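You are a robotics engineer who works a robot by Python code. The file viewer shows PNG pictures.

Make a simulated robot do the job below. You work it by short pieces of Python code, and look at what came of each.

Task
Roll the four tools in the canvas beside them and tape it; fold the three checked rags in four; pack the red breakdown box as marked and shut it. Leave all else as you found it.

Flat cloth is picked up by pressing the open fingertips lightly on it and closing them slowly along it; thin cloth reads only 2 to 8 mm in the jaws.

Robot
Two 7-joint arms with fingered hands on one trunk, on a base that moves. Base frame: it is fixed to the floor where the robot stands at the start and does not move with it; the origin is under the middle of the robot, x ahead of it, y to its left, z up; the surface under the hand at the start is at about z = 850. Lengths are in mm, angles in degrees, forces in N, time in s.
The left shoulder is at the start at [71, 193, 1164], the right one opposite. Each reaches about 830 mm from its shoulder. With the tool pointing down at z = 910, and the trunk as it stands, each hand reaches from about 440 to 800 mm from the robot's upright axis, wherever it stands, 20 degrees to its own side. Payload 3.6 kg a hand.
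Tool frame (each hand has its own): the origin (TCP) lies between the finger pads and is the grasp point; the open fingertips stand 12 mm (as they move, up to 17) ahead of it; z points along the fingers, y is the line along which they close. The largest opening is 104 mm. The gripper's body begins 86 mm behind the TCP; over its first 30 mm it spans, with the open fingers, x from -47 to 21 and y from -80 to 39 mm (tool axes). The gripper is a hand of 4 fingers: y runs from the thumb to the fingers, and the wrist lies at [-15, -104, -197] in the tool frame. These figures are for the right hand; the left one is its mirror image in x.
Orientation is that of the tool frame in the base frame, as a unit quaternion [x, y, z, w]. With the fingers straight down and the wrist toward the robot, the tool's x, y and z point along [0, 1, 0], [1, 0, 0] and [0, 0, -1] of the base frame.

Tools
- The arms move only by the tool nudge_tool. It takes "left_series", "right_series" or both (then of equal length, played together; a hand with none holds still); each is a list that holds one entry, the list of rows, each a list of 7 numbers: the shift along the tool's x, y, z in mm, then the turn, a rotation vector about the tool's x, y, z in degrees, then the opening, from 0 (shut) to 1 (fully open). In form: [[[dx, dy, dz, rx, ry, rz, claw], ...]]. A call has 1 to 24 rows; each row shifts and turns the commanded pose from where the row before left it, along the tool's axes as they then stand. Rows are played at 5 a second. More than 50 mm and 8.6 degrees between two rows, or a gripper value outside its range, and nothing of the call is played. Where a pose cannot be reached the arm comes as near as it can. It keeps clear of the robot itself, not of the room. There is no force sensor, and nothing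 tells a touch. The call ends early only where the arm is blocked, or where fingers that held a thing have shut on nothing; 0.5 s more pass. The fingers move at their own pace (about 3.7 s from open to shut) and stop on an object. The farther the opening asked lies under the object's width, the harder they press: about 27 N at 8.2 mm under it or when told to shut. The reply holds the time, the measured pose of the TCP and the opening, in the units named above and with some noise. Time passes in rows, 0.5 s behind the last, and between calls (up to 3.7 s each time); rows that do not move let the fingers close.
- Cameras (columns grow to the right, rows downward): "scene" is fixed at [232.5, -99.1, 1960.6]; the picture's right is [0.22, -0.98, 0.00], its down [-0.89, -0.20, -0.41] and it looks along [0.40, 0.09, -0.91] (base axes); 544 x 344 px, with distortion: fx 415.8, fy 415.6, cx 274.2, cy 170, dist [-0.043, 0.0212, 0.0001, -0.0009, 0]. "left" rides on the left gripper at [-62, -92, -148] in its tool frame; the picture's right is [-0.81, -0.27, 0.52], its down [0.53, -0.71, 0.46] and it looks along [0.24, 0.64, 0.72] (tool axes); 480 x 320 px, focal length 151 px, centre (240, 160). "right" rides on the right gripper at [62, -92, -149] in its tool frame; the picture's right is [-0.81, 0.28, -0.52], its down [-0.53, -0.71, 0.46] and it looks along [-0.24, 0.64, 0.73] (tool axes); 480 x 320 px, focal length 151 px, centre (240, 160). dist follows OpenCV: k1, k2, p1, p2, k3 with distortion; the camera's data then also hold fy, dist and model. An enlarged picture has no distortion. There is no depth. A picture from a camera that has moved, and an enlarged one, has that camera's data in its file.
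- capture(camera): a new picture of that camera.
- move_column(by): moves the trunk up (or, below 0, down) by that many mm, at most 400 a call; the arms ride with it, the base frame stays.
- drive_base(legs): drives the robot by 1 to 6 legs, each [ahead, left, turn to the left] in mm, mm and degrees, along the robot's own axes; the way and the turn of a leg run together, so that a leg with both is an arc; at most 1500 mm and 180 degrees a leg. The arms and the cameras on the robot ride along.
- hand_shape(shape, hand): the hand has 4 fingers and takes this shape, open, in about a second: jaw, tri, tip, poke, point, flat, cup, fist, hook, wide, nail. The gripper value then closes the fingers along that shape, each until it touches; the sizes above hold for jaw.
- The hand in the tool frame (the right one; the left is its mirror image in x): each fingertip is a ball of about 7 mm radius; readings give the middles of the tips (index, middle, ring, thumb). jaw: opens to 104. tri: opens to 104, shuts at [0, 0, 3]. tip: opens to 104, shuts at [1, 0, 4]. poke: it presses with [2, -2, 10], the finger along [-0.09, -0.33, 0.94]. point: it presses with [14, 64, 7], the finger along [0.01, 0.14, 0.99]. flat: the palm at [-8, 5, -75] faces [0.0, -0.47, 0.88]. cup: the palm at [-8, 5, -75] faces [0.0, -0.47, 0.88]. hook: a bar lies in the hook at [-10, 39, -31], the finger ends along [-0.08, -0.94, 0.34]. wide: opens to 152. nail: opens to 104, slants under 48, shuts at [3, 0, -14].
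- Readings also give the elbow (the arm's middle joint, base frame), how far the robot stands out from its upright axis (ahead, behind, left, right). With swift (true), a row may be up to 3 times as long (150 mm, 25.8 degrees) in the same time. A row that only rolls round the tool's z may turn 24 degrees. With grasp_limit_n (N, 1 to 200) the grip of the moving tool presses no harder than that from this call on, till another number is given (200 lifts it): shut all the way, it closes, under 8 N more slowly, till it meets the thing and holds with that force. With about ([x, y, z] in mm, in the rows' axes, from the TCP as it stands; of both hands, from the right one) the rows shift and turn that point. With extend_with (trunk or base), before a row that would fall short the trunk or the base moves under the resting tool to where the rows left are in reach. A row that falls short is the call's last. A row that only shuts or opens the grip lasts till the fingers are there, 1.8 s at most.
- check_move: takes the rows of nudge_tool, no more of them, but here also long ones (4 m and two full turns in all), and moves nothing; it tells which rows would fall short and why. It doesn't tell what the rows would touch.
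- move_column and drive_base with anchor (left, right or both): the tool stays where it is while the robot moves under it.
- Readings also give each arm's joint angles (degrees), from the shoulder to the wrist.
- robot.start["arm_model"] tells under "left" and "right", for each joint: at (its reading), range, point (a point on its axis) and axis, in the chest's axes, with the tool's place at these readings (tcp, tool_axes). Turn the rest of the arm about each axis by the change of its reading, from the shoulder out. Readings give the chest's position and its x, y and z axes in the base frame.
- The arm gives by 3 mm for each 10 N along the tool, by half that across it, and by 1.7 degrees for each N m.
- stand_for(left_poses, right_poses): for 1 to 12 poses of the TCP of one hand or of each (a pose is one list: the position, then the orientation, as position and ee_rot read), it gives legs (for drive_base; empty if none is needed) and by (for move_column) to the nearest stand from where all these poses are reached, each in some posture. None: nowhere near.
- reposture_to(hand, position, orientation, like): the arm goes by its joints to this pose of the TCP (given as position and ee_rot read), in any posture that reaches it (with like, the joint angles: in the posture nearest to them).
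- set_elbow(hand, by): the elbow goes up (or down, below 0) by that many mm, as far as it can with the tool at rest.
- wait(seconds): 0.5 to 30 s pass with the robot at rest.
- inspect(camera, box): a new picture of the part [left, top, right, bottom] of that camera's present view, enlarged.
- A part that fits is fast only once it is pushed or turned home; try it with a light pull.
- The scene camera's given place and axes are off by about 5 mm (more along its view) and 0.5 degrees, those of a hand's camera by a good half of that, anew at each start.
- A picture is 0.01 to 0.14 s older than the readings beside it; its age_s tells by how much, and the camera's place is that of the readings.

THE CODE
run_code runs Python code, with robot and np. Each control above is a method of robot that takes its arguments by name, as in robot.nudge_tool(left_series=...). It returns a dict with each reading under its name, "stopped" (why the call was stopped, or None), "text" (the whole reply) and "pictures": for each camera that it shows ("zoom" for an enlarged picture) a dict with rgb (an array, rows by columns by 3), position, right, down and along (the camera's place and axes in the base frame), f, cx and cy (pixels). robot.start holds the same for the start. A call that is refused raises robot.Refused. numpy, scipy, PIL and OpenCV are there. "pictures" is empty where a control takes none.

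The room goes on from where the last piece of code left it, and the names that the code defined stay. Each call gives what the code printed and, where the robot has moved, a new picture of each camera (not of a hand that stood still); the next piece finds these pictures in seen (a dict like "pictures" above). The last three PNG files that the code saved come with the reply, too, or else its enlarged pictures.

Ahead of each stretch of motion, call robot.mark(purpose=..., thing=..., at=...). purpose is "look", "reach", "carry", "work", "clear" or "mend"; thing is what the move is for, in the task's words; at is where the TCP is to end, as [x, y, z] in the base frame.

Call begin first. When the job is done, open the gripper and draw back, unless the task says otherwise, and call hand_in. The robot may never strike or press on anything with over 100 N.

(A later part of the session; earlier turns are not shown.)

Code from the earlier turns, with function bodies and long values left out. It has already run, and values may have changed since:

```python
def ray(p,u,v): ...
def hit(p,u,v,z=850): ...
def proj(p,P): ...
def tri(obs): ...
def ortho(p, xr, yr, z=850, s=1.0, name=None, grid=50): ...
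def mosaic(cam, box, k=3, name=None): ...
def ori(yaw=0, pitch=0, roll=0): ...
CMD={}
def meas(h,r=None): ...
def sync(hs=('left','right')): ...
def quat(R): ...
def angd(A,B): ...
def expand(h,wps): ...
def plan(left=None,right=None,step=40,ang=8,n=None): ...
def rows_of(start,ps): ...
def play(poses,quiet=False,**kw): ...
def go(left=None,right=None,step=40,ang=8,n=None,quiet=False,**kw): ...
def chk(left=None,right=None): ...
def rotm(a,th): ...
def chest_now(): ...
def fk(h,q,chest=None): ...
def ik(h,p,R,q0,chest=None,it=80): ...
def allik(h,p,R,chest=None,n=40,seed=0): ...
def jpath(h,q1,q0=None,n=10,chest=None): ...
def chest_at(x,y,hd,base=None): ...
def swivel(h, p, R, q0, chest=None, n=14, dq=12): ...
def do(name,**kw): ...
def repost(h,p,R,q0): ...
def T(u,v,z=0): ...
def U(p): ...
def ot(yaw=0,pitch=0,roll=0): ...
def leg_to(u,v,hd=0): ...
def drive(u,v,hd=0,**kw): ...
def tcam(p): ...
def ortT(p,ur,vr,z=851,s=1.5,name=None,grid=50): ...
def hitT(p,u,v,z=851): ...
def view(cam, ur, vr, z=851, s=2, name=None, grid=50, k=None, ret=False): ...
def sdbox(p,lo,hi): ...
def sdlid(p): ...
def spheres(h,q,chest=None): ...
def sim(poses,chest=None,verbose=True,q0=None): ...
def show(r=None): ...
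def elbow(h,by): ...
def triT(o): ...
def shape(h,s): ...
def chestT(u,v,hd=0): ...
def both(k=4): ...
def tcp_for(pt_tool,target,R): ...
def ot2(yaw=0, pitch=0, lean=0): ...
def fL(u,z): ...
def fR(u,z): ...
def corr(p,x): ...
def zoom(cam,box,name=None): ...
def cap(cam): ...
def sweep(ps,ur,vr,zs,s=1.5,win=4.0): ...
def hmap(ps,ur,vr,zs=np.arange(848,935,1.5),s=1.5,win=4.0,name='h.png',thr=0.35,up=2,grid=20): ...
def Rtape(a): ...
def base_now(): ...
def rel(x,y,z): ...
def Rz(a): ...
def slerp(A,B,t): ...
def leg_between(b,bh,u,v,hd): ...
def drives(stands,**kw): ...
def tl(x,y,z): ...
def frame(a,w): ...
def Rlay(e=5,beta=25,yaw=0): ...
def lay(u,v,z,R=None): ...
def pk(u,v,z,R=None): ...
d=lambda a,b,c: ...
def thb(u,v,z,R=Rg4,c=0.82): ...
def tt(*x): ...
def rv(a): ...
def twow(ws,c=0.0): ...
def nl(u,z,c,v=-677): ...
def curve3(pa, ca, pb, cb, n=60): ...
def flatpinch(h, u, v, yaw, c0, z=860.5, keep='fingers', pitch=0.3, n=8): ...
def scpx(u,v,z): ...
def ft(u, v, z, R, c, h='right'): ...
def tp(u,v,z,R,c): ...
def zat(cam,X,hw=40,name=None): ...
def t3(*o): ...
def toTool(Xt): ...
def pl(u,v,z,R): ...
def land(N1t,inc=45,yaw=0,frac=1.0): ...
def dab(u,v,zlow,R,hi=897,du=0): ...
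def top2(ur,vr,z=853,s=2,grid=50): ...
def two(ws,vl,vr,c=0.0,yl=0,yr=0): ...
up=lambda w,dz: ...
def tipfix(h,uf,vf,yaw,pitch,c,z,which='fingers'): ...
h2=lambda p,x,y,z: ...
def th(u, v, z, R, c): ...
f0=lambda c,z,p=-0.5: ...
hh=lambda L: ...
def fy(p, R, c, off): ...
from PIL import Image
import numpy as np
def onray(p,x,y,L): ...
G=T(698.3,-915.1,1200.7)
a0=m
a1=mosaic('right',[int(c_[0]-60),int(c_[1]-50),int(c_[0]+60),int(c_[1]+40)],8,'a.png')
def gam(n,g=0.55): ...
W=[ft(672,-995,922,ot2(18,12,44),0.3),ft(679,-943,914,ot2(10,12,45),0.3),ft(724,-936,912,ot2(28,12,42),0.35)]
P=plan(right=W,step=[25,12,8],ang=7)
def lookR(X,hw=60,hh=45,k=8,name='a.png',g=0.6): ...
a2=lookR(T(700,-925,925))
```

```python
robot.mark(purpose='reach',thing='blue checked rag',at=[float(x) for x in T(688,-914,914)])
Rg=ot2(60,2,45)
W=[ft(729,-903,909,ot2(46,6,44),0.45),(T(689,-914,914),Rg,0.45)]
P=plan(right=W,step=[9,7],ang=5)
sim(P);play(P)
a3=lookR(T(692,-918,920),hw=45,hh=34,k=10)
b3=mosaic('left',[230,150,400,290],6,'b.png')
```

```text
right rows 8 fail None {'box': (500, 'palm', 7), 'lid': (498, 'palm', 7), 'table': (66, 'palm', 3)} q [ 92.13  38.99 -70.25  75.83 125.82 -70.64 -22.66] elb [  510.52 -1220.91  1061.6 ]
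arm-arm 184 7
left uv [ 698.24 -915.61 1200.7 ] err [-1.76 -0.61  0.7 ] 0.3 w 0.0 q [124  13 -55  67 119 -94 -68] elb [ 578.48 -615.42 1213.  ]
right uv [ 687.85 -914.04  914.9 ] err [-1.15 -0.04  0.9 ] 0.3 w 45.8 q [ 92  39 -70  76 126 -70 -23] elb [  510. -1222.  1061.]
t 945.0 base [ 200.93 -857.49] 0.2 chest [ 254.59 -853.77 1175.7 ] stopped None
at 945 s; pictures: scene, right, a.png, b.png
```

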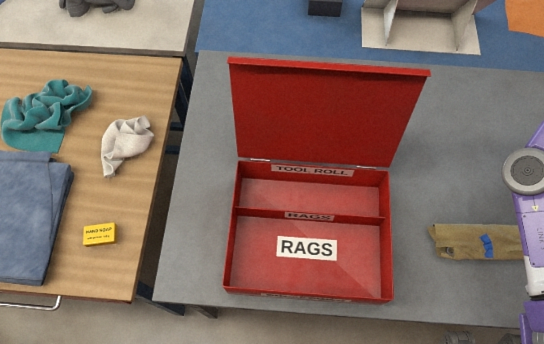

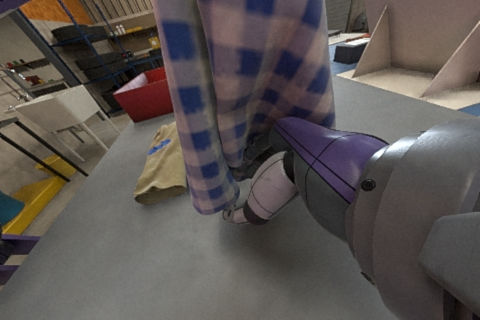

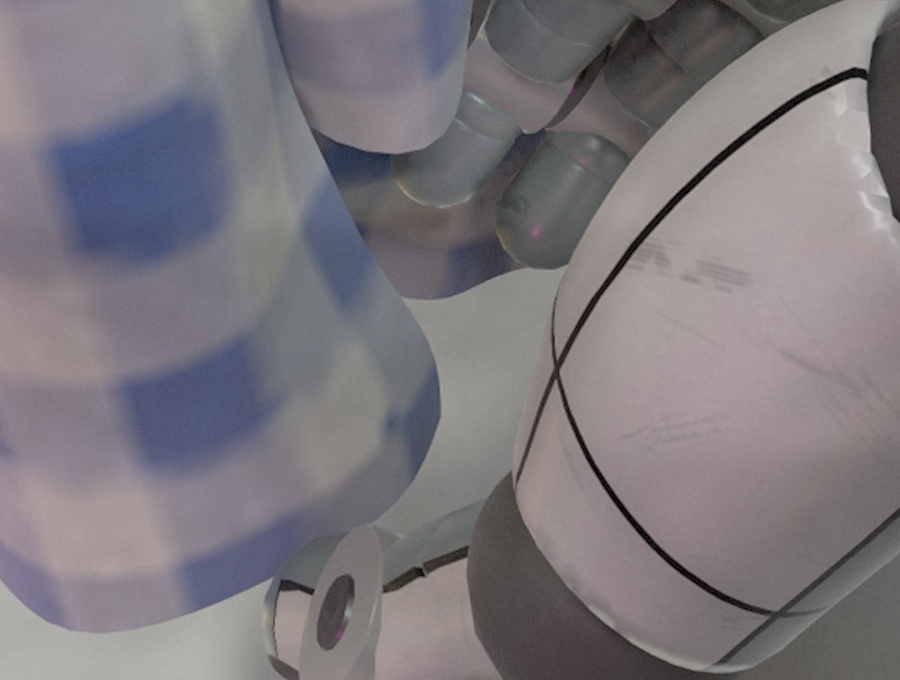

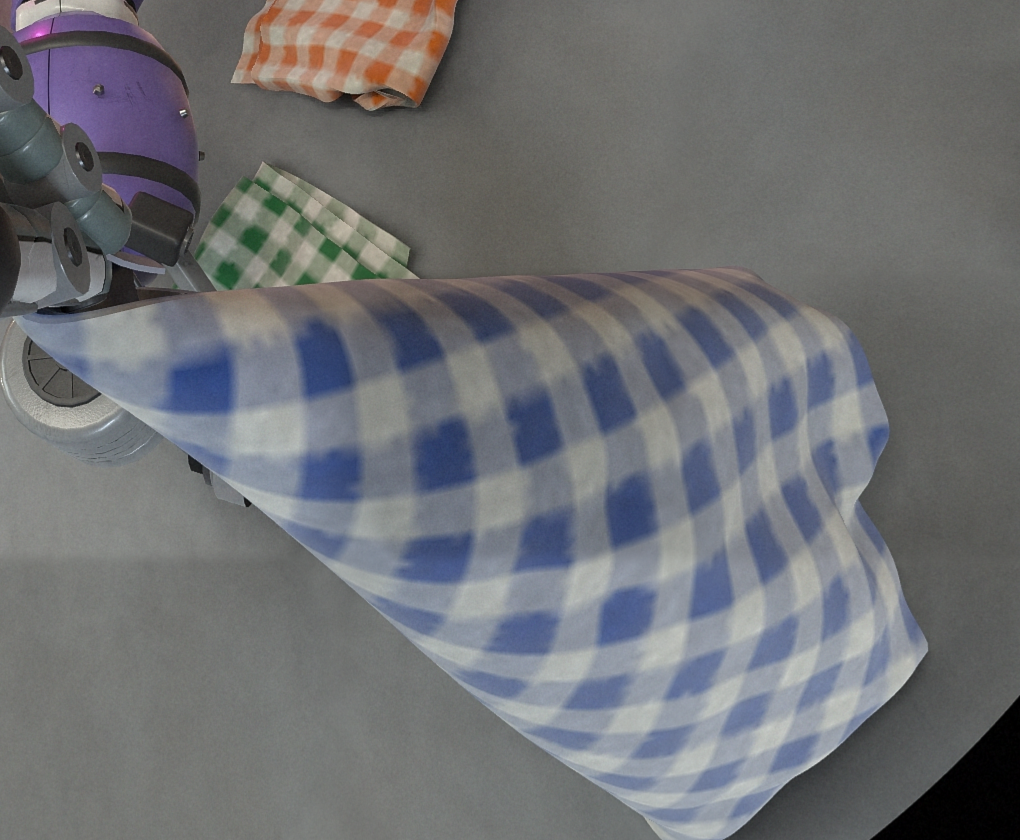

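```python
pm,Rm=CMD['right'][0],CMD['right'][1]
def intool(X,h='right'): return np.round(CMD[h][1].T@(T(*X)-CMD[h][0]))
for nm,p0,z in [('dot',(390,425),909),('A bl',(195,612),902),('A br',(318,560),900),('w br',(400,495),900),('corner',(438,415),902),('sil',(400,295),918),('sil2',(335,185),940),('far hem',(400,152),925)]:
    X=hitT(a3,*p0,z);print(nm,np.round(X),intool(X))
print(np.round(proj(a3,np.array([pm+Rm@np.array([0,y,3]) for y in (-31,-15,0,15,30)]))))
print(U(a3['position']))
```

```text
dot [ 681. -918.  909.] [-0. -8.  7.]
A bl [ 653. -930.  902.] [  9. -32.  24.]
A br [ 668. -927.  900.] [ -1. -22.  17.]
w br [ 680. -922.  900.] [ -7. -12.  13.]
corner [ 687. -914.  902.] [-7. -1. 10.]
sil [ 687. -907.  918.] [7. 5. 1.]
sil2 [ 684. -908.  940.] [ 24.   4. -13.]
far hem [ 692. -890.  925.] [14. 23. -1.]
[[342. 601.]
 [387. 471.]
 [424. 363.]
 [457. 265.]
 [487. 177.]]
[  692.15 -1029.35  1057.86]
at 945 s; pictures: none, as the robot has not moved
```

```python
Rg=ot2(70,2,45)
W=[(T(678,-909,914),Rg,0.42),(T(677,-913,914),Rg,0.14)]
P=plan(right=W,step=[5,5],ang=4,n=[3,5])
sim(P);play(P)
a4=lookR(T(680,-915,920),hw=45,hh=34,k=10)
pm,Rm=CMD['right'][0],CMD['right'][1]
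print(np.round(proj(a4,np.array([pm+Rm@np.array([0,y,3]) for y in (-15,0,15)]))))
```

```text
right rows 8 fail None {'box': (485, 'palm', 2), 'lid': (483, 'palm', 2), 'table': (68, 'palm', 2)} q [ 93.97  34.59 -71.23  70.35 126.9  -79.54 -29.04] elb [  525.06 -1200.27  1062.57]
arm-arm 182 2
left uv [ 698.14 -915.59 1200.7 ] err [-1.86 -0.59  0.7 ] 0.3 w 0.0 q [124  13 -55  67 119 -94 -68] elb [ 578.48 -615.42 1213.  ]
right uv [ 676.3  -912.19  914.7 ] err [-0.7   0.81  0.7 ] 0.3 w 11.3 q [ 94  35 -70  71 126 -80 -29] elb [  524.47 -1199.92  1061.  ]
t 947.7 base [ 200.93 -857.49] 0.2 chest [ 254.49 -853.76 1175.7 ] stopped None
[[391. 480.]
 [429. 371.]
 [462. 272.]]
at 948 s; pictures: scene, right, a.png
```

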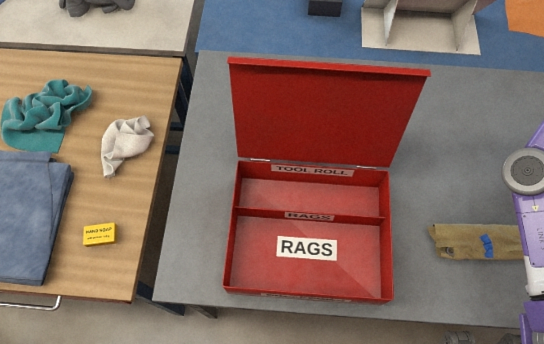

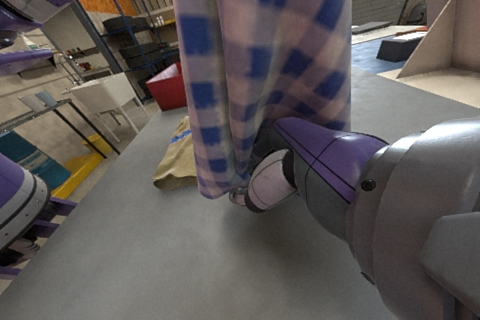

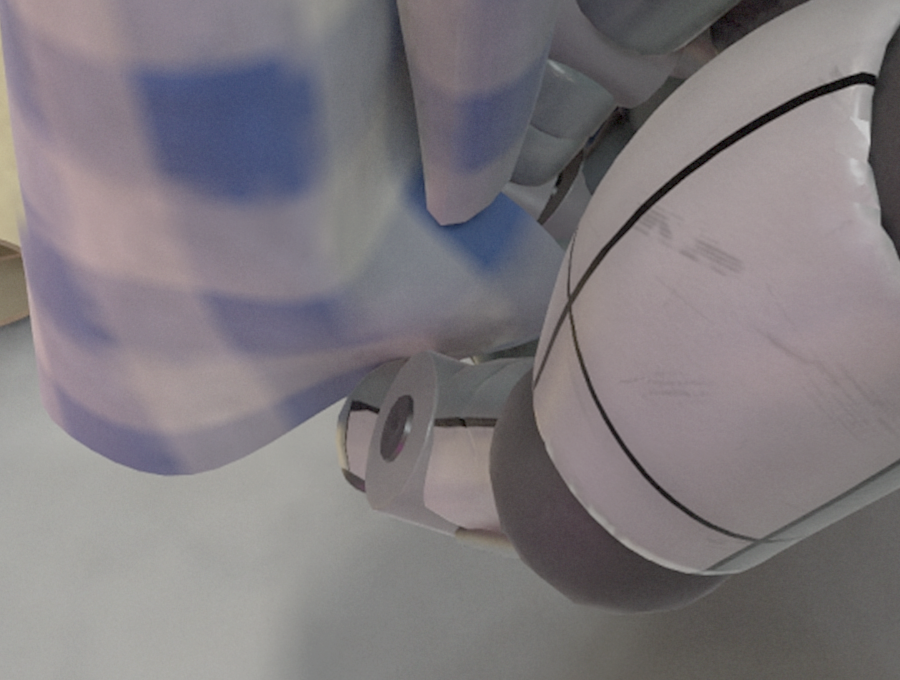

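```python
robot.mark(purpose='work',thing='blue checked rag',at=[float(x) for x in T(690,-960,935)])
W=[(T(678,-915,918),Rg,0.10),(T(678,-915,918),Rg,0.0),(T(678,-915,918),Rg,0.0)]
P=plan(right=W,step=5,ang=4,n=[2,1,3])
play(P,grasp_limit_n=22)
P=plan(right=[(T(680,-965,928),ot2(50,6,42),0.0)],step=12,ang=5)
play(P)
a5=lookR(T(682,-955,935),hw=60,hh=45,k=8)
b5=mosaic('left',[230,130,400,290],6,'b.png')
```

```text
left uv [ 698.24 -915.61 1200.7 ] err [-1.76 -0.61  0.7 ] 0.3 w 0.0 q [124  13 -55  67 119 -94 -68] elb [ 578.48 -615.42 1213.  ]
right uv [ 676.51 -914.14  918.3 ] err [-1.49  0.86  0.3 ] 0.3 w 0.0 q [ 94  35 -70  71 127 -80 -29] elb [  524.17 -1201.9   1062.  ]
t 951.0 base [ 200.93 -857.49] 0.2 chest [ 254.49 -853.76 1175.7 ] stopped None
left uv [ 698.12 -915.69 1200.7 ] err [-1.88 -0.69  0.7 ] 0.3 w 0.0 q [124  13 -55  67 119 -94 -68] elb [ 578.48 -615.42 1213.  ]
right uv [ 679.01 -964.48  929.1 ] err [-0.99  0.52  1.1 ] 0.3 w 0.0 q [ 88  54 -67  90 127 -60 -21] elb [  457.62 -1280.83  1072.  ]
t 952.4 base [ 200.84 -857.47] 0.2 chest [ 254.38 -853.84 1176.3 ] stopped None
at 953 s; pictures: scene, right, a.png, b.png
```

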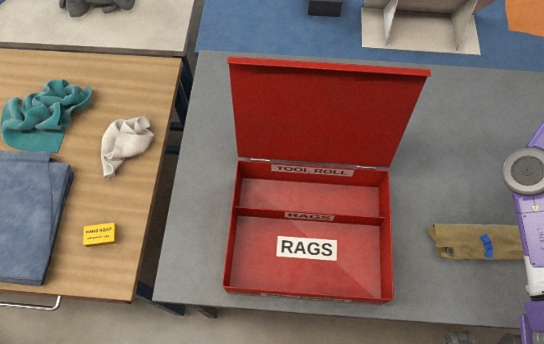

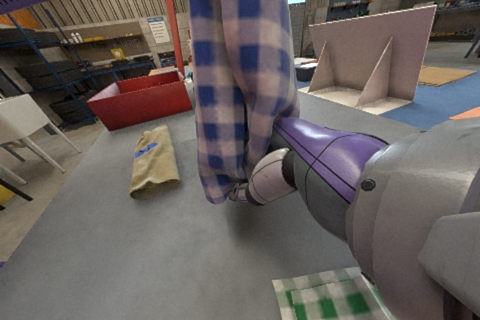

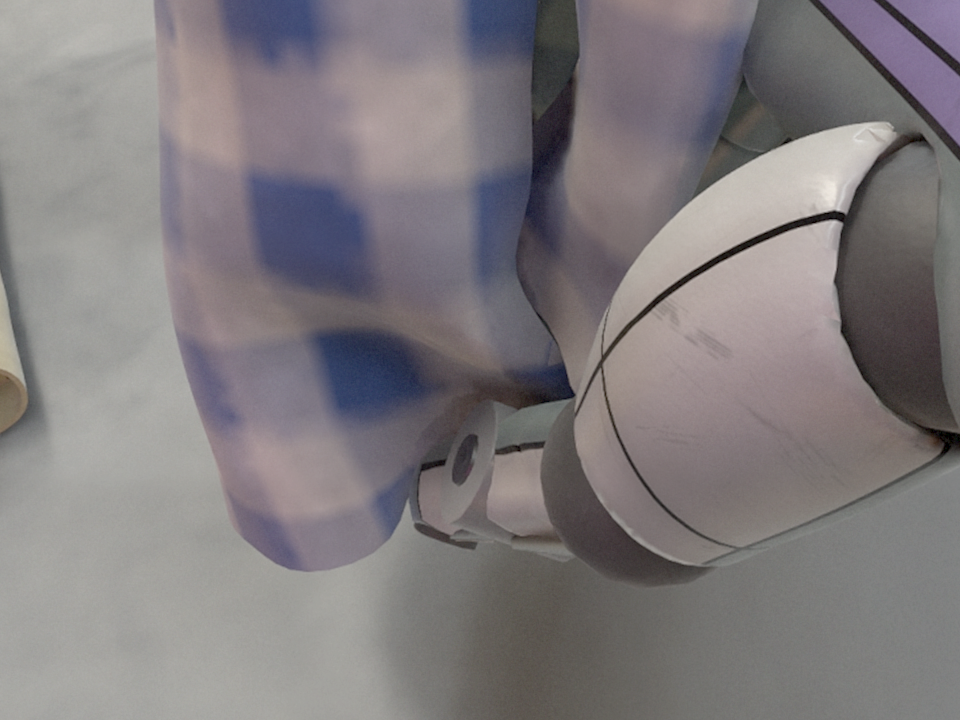

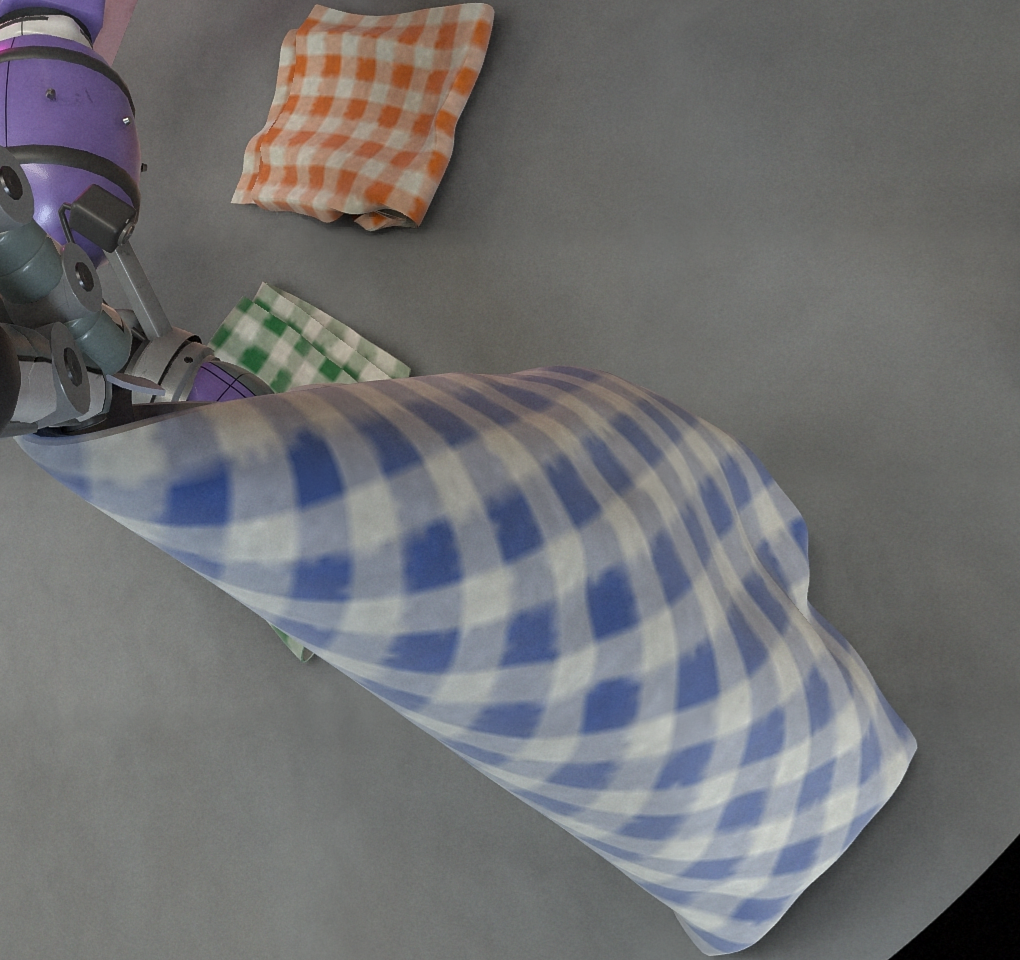

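```python
robot.mark(purpose='work',thing='blue checked rag',at=[float(x) for x in T(680,-992,1175)])
vl,vr=-718,-992
P=plan(left=[(T(695,-850,1205),ot2(-75,8,12),0.0),(T(685,-765,1195),ot2(-25,9,4),0.0),(T(680,vl,1175),ot(0,10),0.0)],
       right=[(T(675,-1010,1010),ot2(30,8,28),0.0),(T(675,-1010,1105),ot2(10,9,10),0.0),(T(680,vr,1175),ot(0,10),0.0)],step=18,ang=7.5)
print([round(float(np.linalg.norm(l[0]-r[0]))) for l,r in zip(P['left'],P['right'])])
r_=sim(P)
```

```text
[271, 265, 260, 257, 254, 253, 252, 253, 250, 248, 248, 249, 252, 256, 261, 261, 262, 265, 269, 274]
left rows 20 fail None {'box': (224, 'elbow', 5), 'lid': (175, 'elbow', 5), 'table': (286, 'elbow', 1)} q [137.66  49.92 -72.78 124.78  73.16 -96.11  71.21] elb [ 477.97 -440.08 1248.87]
right rows 20 fail None {'box': (566, 'palm', 0), 'lid': (537, 'cam', 19), 'table': (98, 'palm', 0)} q [132.82  49.45 -66.98 124.96  71.58 -99.46  69.84] elb [  485.99 -1265.63  1234.1 ]
arm-arm 110 19
at 953 s; pictures: none, as the robot has not moved
```

```python
play(P)
a6=mosaic('left',[100,60,480,320],3,'a.png');b6=mosaic('right',[0,60,380,320],3,'b.png')
```

```text
left uv [ 677.7  -719.02 1175.7 ] err [-2.3  -1.02  0.7 ] 0.3 w 0.0 q [136  50 -71 125  73 -97  71] elb [ 479.5  -440.66 1246.  ]
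right uv [ 677.98 -990.72 1176.1 ] err [-2.02  1.28  1.1 ] 0.3 w 0.0 q [ 133   49  -67  125   72 -100   70] elb [  486.31 -1264.94  1236.  ]
t 957.3 base [ 200.93 -857.49] 0.2 chest [ 254.27 -853.92 1177.4 ] stopped None
at 960 s; pictures: scene, right, left, a.png, b.png
```

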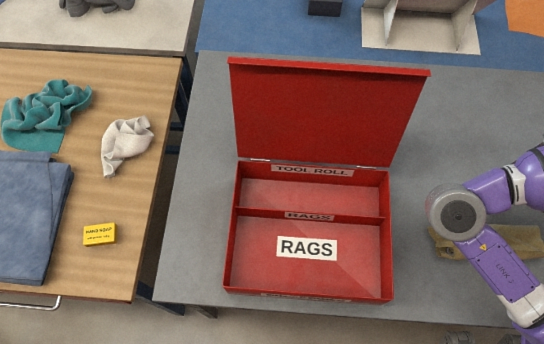

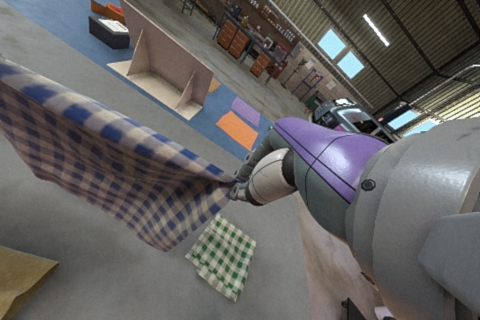

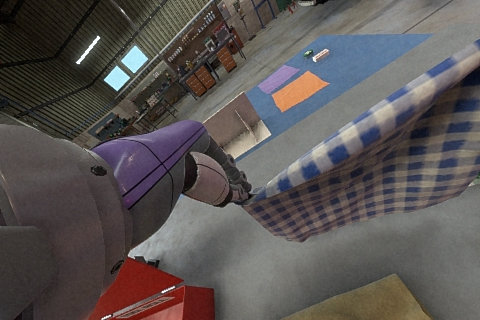

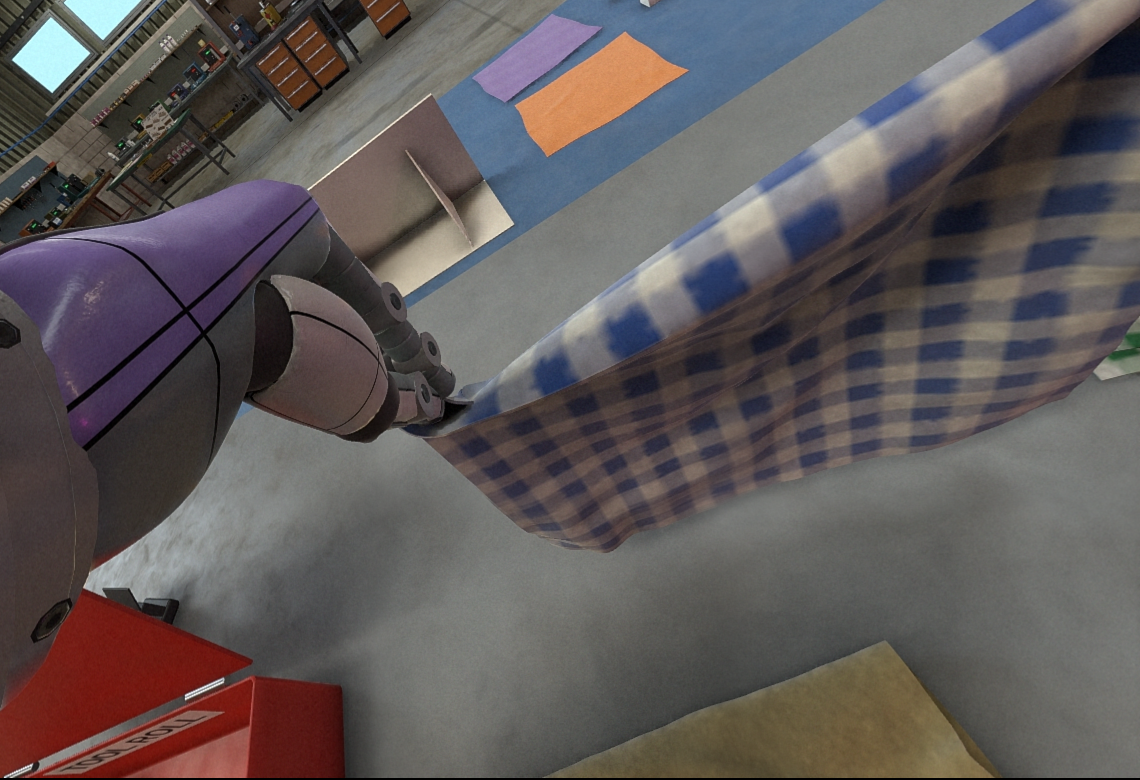

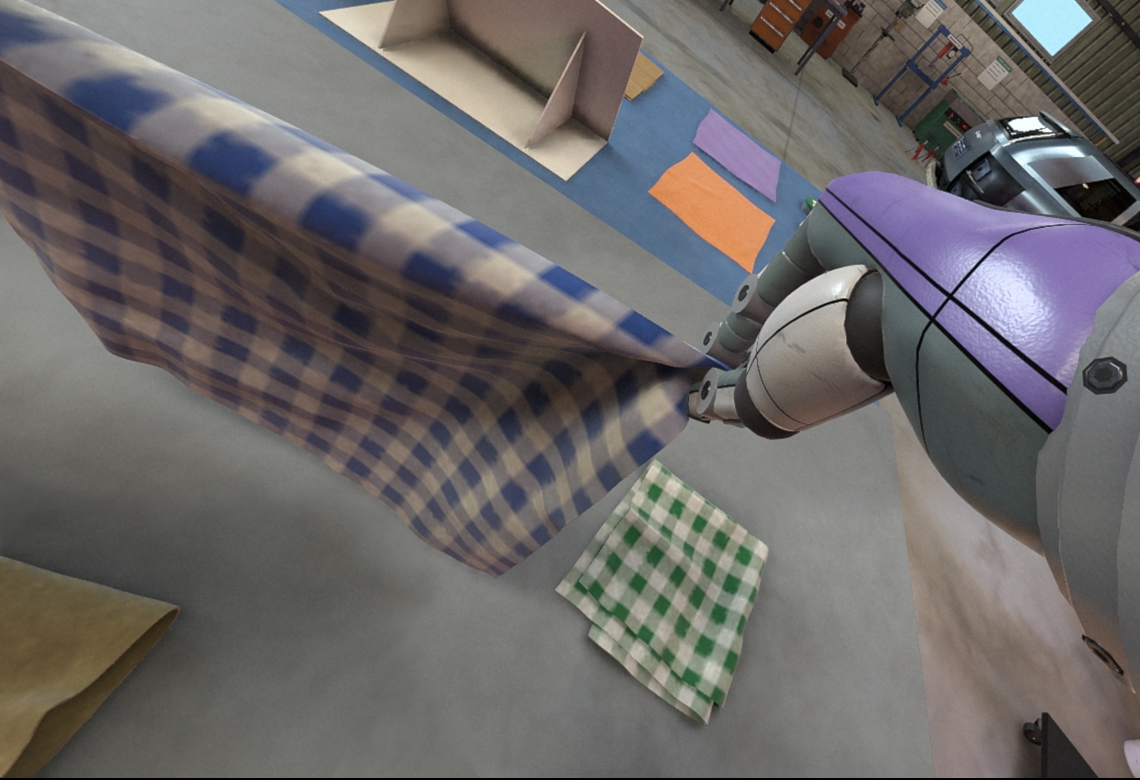

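```python
a7=mosaic('left',[215,60,480,270],4,'a.png');gam('a.png',0.75)
b7=mosaic('right',[0,50,265,270],4,'b.png');gam('b.png',0.75)
z1=zat('left',T(678,-730,1172),hw=30);z2=zat('right',T(678,-980,1172),hw=30)
im=np.concatenate([z1['rgb'],z2['rgb']],1);Image.fromarray(im).resize((1440,480),Image.LANCZOS).save('c.png');gam('c.png',0.7)
```

```text
at 960 s; pictures: a.png, b.png, c.png
```

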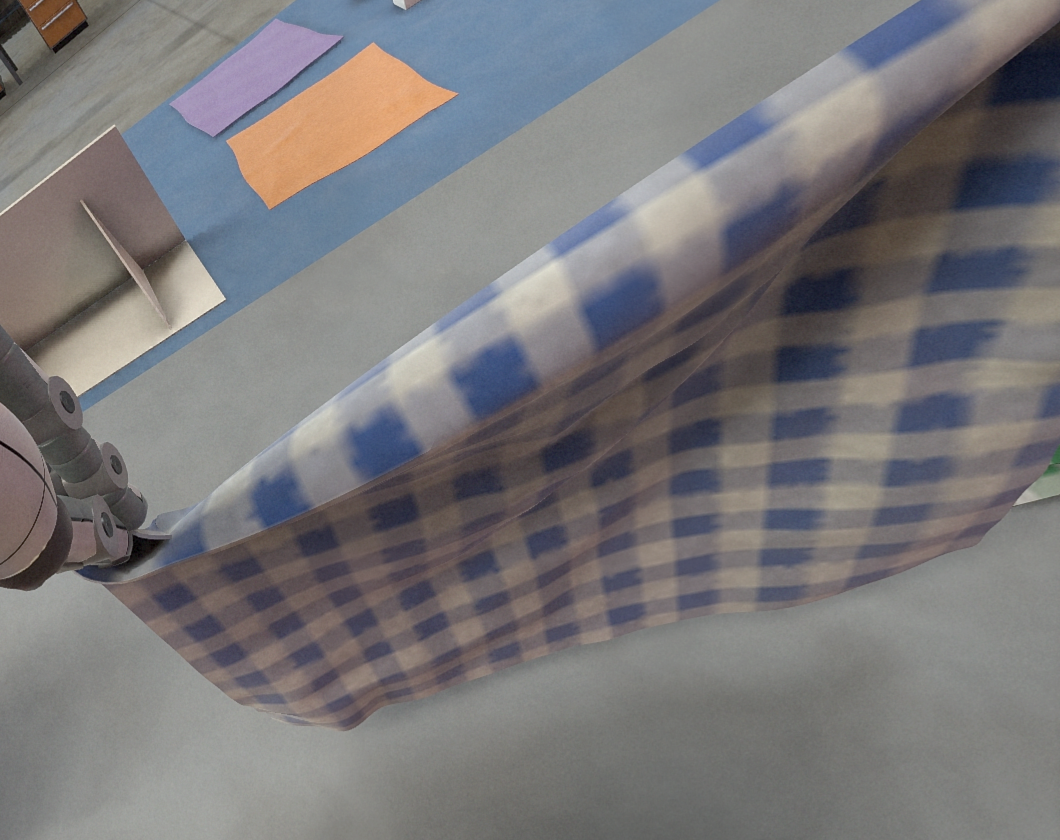

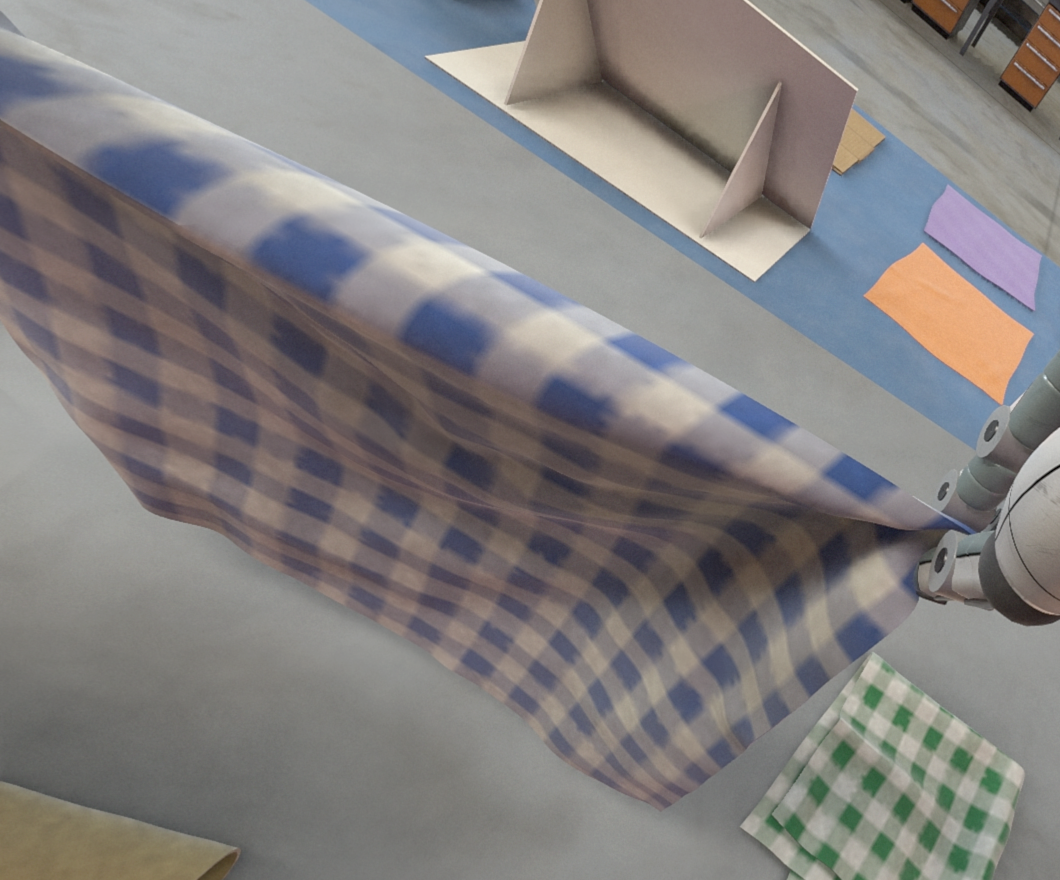

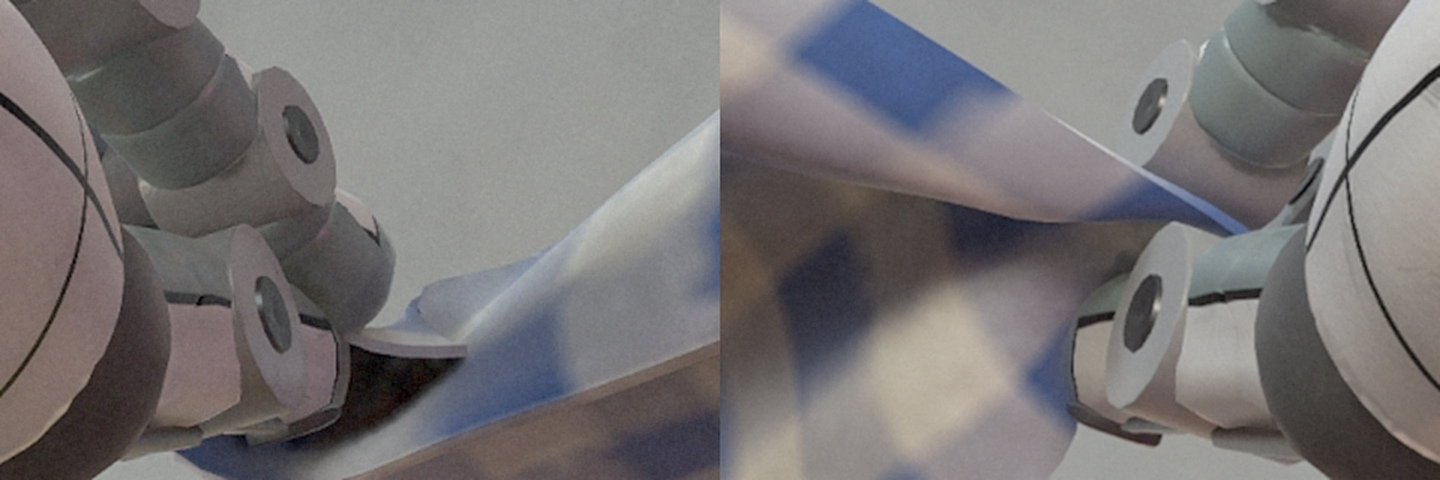

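```python
L=[(180,550),(280,495),(380,440),(492,378),(622,305),(760,215)]
Rr=[(20,70),(150,175),(305,255),(445,335),(575,405),(690,465)]
for off in (-1,0,1):
    print('off',off)
    for i,l in enumerate(L):
        j=i+off
        if 0<=j<len(Rr):
            X,e=triT([(a7,*l),(b7,*Rr[j])]);print(np.round(X),e)
print('corners',triT([(a7,350,730),(b7,150,512)]),triT([(a7,978,545),(b7,665,808)]))
print('edge col',triT([(a7,730,140),(b7,640,350)]),triT([(a7,730,140),(b7,755,415)]),triT([(a7,900,30),(b7,755,415)]))
```

```text
off -1
[ 663. -767. 1166.] [2.3 2.3]
[ 659. -796. 1167.] [0.3 0.3]
[ 659. -825. 1168.] [0.5 0.5]
[ 659. -856. 1169.] [0.3 0.3]
[ 659. -886. 1171.] [0.5 0.5]
off 0
[ 691. -723. 1129.] [2.9 2.9]
[ 683. -764. 1134.] [0.3 0.3]
[ 683. -800. 1135.] [0.6 0.6]
[ 684. -836. 1134.] [0.6 0.6]
[ 684. -875. 1135.] [1. 1.]
[ 684. -911. 1139.] [0.2 0.2]
off 1
[ 726. -705. 1074.] [0.5 0.5]
[ 722. -759. 1082.] [0.8 0.8]
[ 724. -806. 1079.] [0.9 0.9]
[ 726. -855. 1076.] [1.6 1.6]
[ 725. -905. 1081.] [2.4 2.4]
corners (array([ 684.1 , -712.72,  906.35]), array([0.9, 0.9])) (array([ 652.28, -984.91,  917.52]), array([1.6, 1.6]))
edge col (array([ 672.42, -890.28, 1183.39]), array([0.5, 0.5])) (array([ 702.13, -918.87, 1152.26]), array([1.5, 1.5])) (array([ 671.31, -921.16, 1186.54]), array([0.3, 0.3]))
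at 960 s; pictures: none, as the robot has not moved
```

```python
vl,vr=-713,-997
go(**two([(680,1175,10)],vl,vr),n=3)
a7=mosaic('left',[215,60,480,270],4,'a.png');gam('a.png',0.75)
b7=mosaic('right',[0,50,265,270],4,'b.png');gam('b.png',0.75)
z1=zat('left',T(678,-725,1172),hw=30);z2=zat('right',T(678,-985,1172),hw=30)
im=np.concatenate([z1['rgb'],z2['rgb']],1);Image.fromarray(im).resize((1440,480),Image.LANCZOS).save('c.png');gam('c.png',0.7)
```

```text
left uv [ 677.79 -714.39 1175.7 ] err [-2.21 -1.39  0.7 ] 0.3 w 0.0 q [136  51 -71 126  73 -97  71] elb [ 475.99 -437.09 1245.  ]
right uv [ 678.35 -995.63 1175.9 ] err [-1.65  1.37  0.9 ] 0.4 w 0.0 q [132  50 -67 126  72 -99  69] elb [  482.75 -1268.45  1234.  ]
t 961.2 base [ 200.93 -857.49] 0.2 chest [ 254.18 -853.81 1177.4 ] stopped None
at 962 s; pictures: scene, right, left, a.png, b.png, c.png
```

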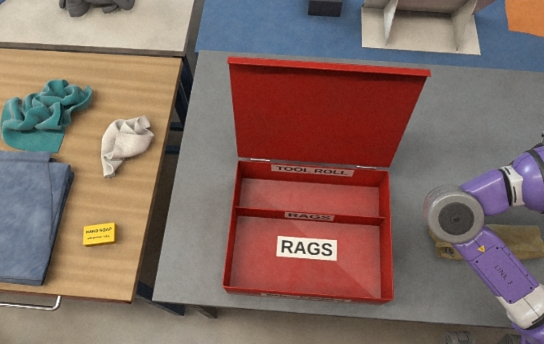

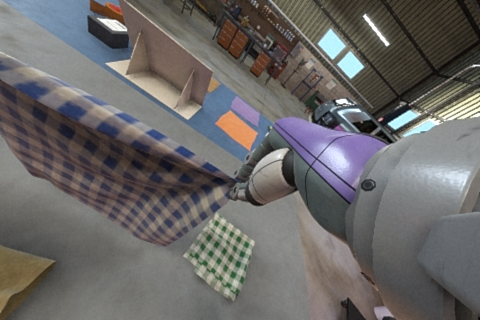

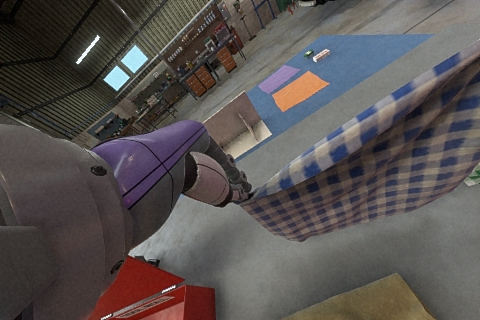

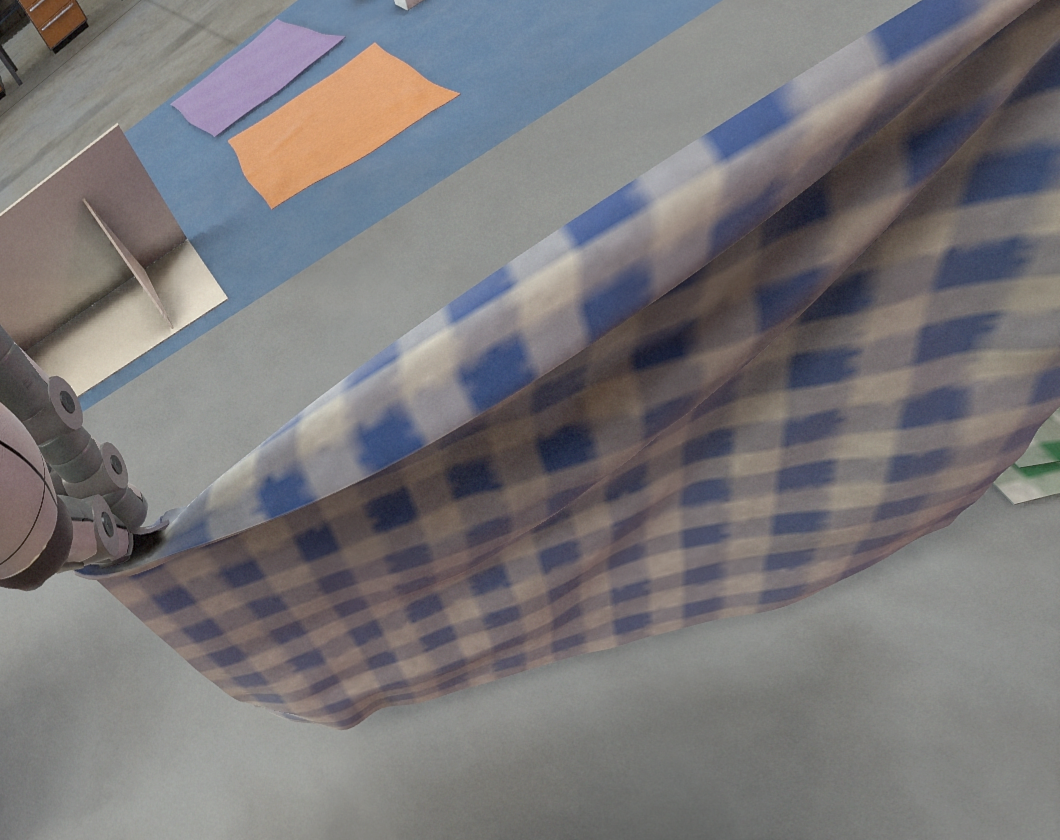

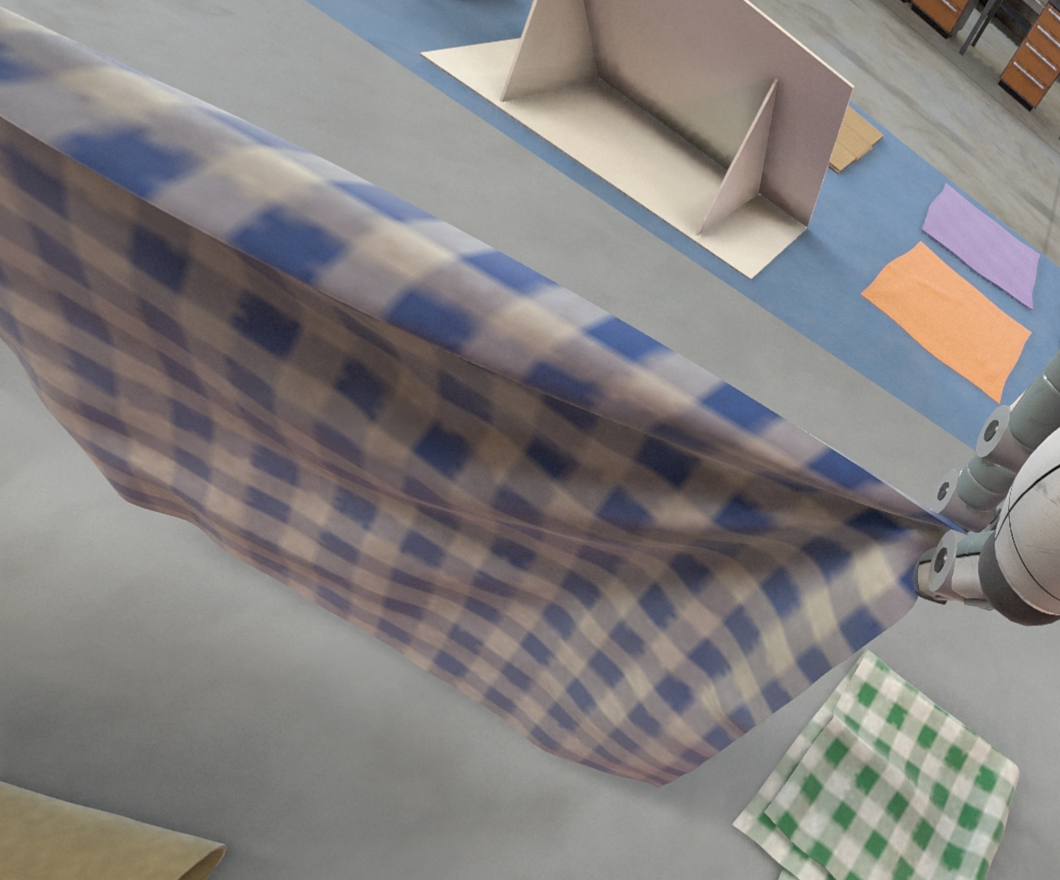

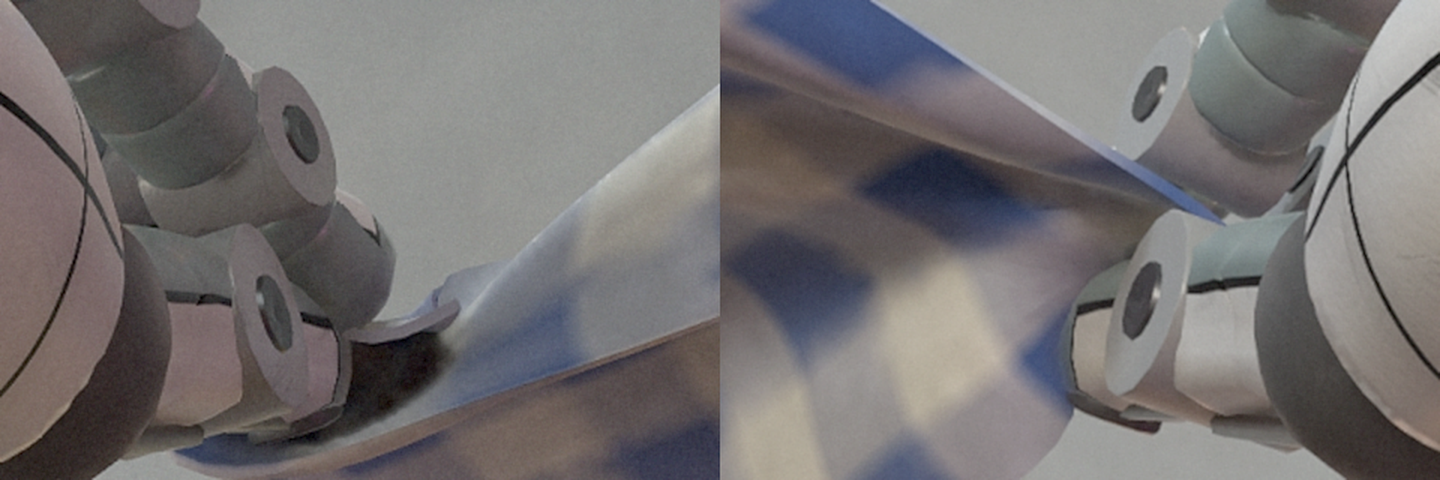

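```python
z1=zat('left',T(685,-705,915),hw=40,name='a.png');gam('a.png',0.7)
z2=zat('right',T(685,-730,930),hw=45,name='b.png');gam('b.png',0.7)
z3=zat('right',T(665,-985,915),hw=40,name='c.png');gam('c.png',0.7)
```

```text
at 962 s; pictures: a.png, b.png, c.png
```

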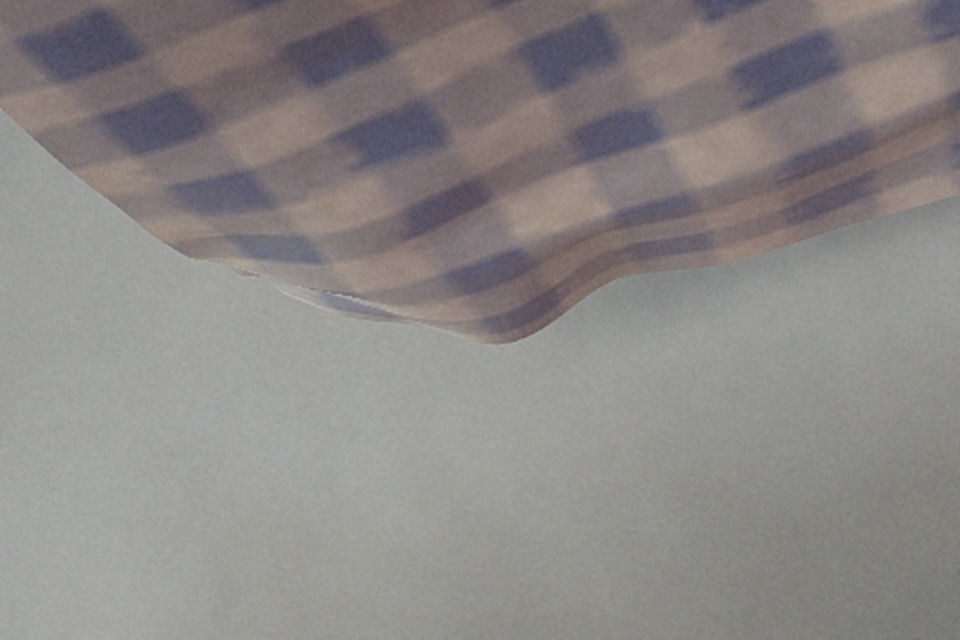

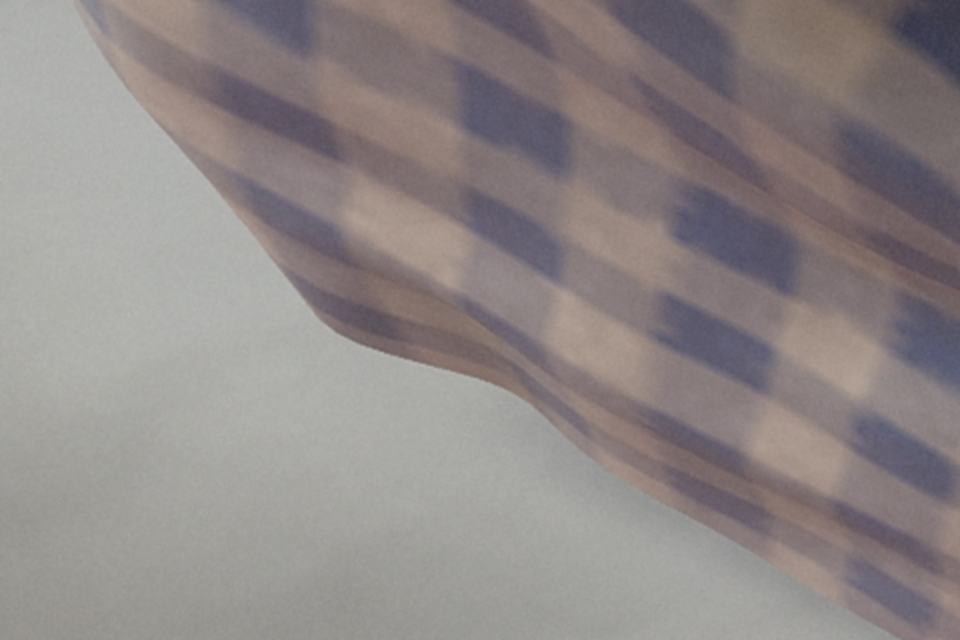

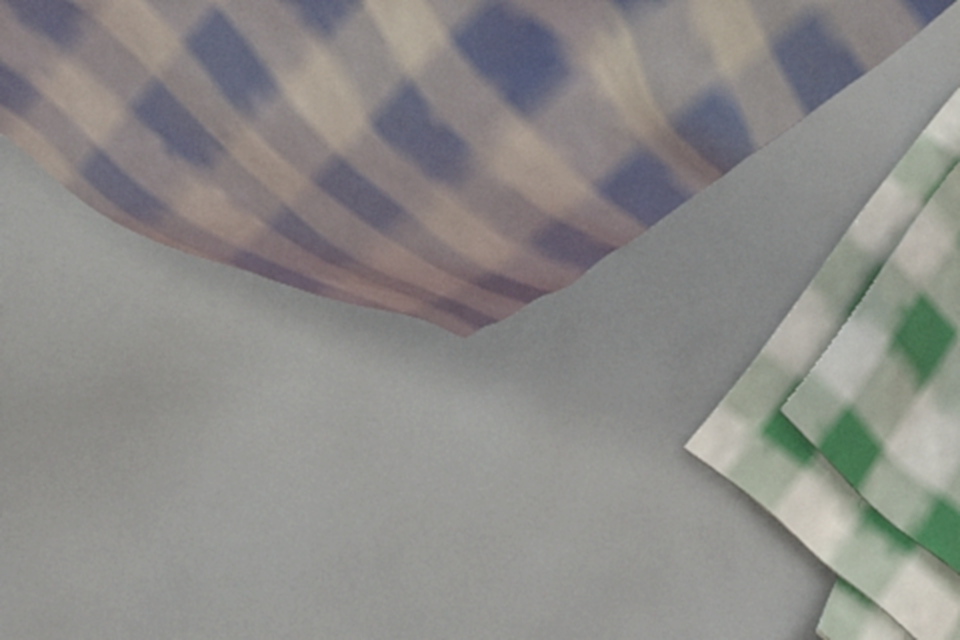

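```python
robot.mark(purpose='work',thing='blue checked rag',at=[float(x) for x in T(760,-995,1085)])
vl,vr=-714,-996
P=plan(**two([(640,1135,10),(660,1112,10),(710,1102,10),(760,1085,10)],vl,vr),step=14)
sim(P);play(P)
ml=view('left',(600,860),(-1060,-660),851,2.5,'a.png',grid=20)
mr=view('right',(600,860),(-1060,-660),851,2.5,'b.png',grid=20)
```

```text
left rows 16 fail None {'box': (179, 'elbow', 15), 'lid': (177, 'forearm', 15), 'table': (268, 'palm', 15)} q [124.41  48.57 -79.62 116.67  57.02 -83.4   67.45] elb [ 497.12 -445.83 1198.05]
right rows 16 fail None {'box': (567, 'cam', 15), 'lid': (521, 'cam', 15), 'table': (268, 'palm', 15)} q [120.69  48.71 -75.04 116.88  55.85 -85.5   65.73] elb [  499.12 -1261.8   1185.59]
arm-arm 118 5
left uv [ 757.55 -715.32 1085.8 ] err [-2.45 -1.32  0.8 ] 0.3 w 0.0 q [125  49 -80 117  58 -83  68] elb [ 496.01 -445.18 1199.  ]
right uv [ 758.84 -995.06 1085.9 ] err [-1.16  0.94  0.9 ] 0.3 w 0.0 q [121  48 -75 117  56 -86  66] elb [  500.07 -1260.96  1186.  ]
t 965.8 base [ 200.93 -857.49] 0.2 chest [ 254.38 -853.84 1176.4 ] stopped None
at 968 s; pictures: scene, right, left, a.png, b.png
```

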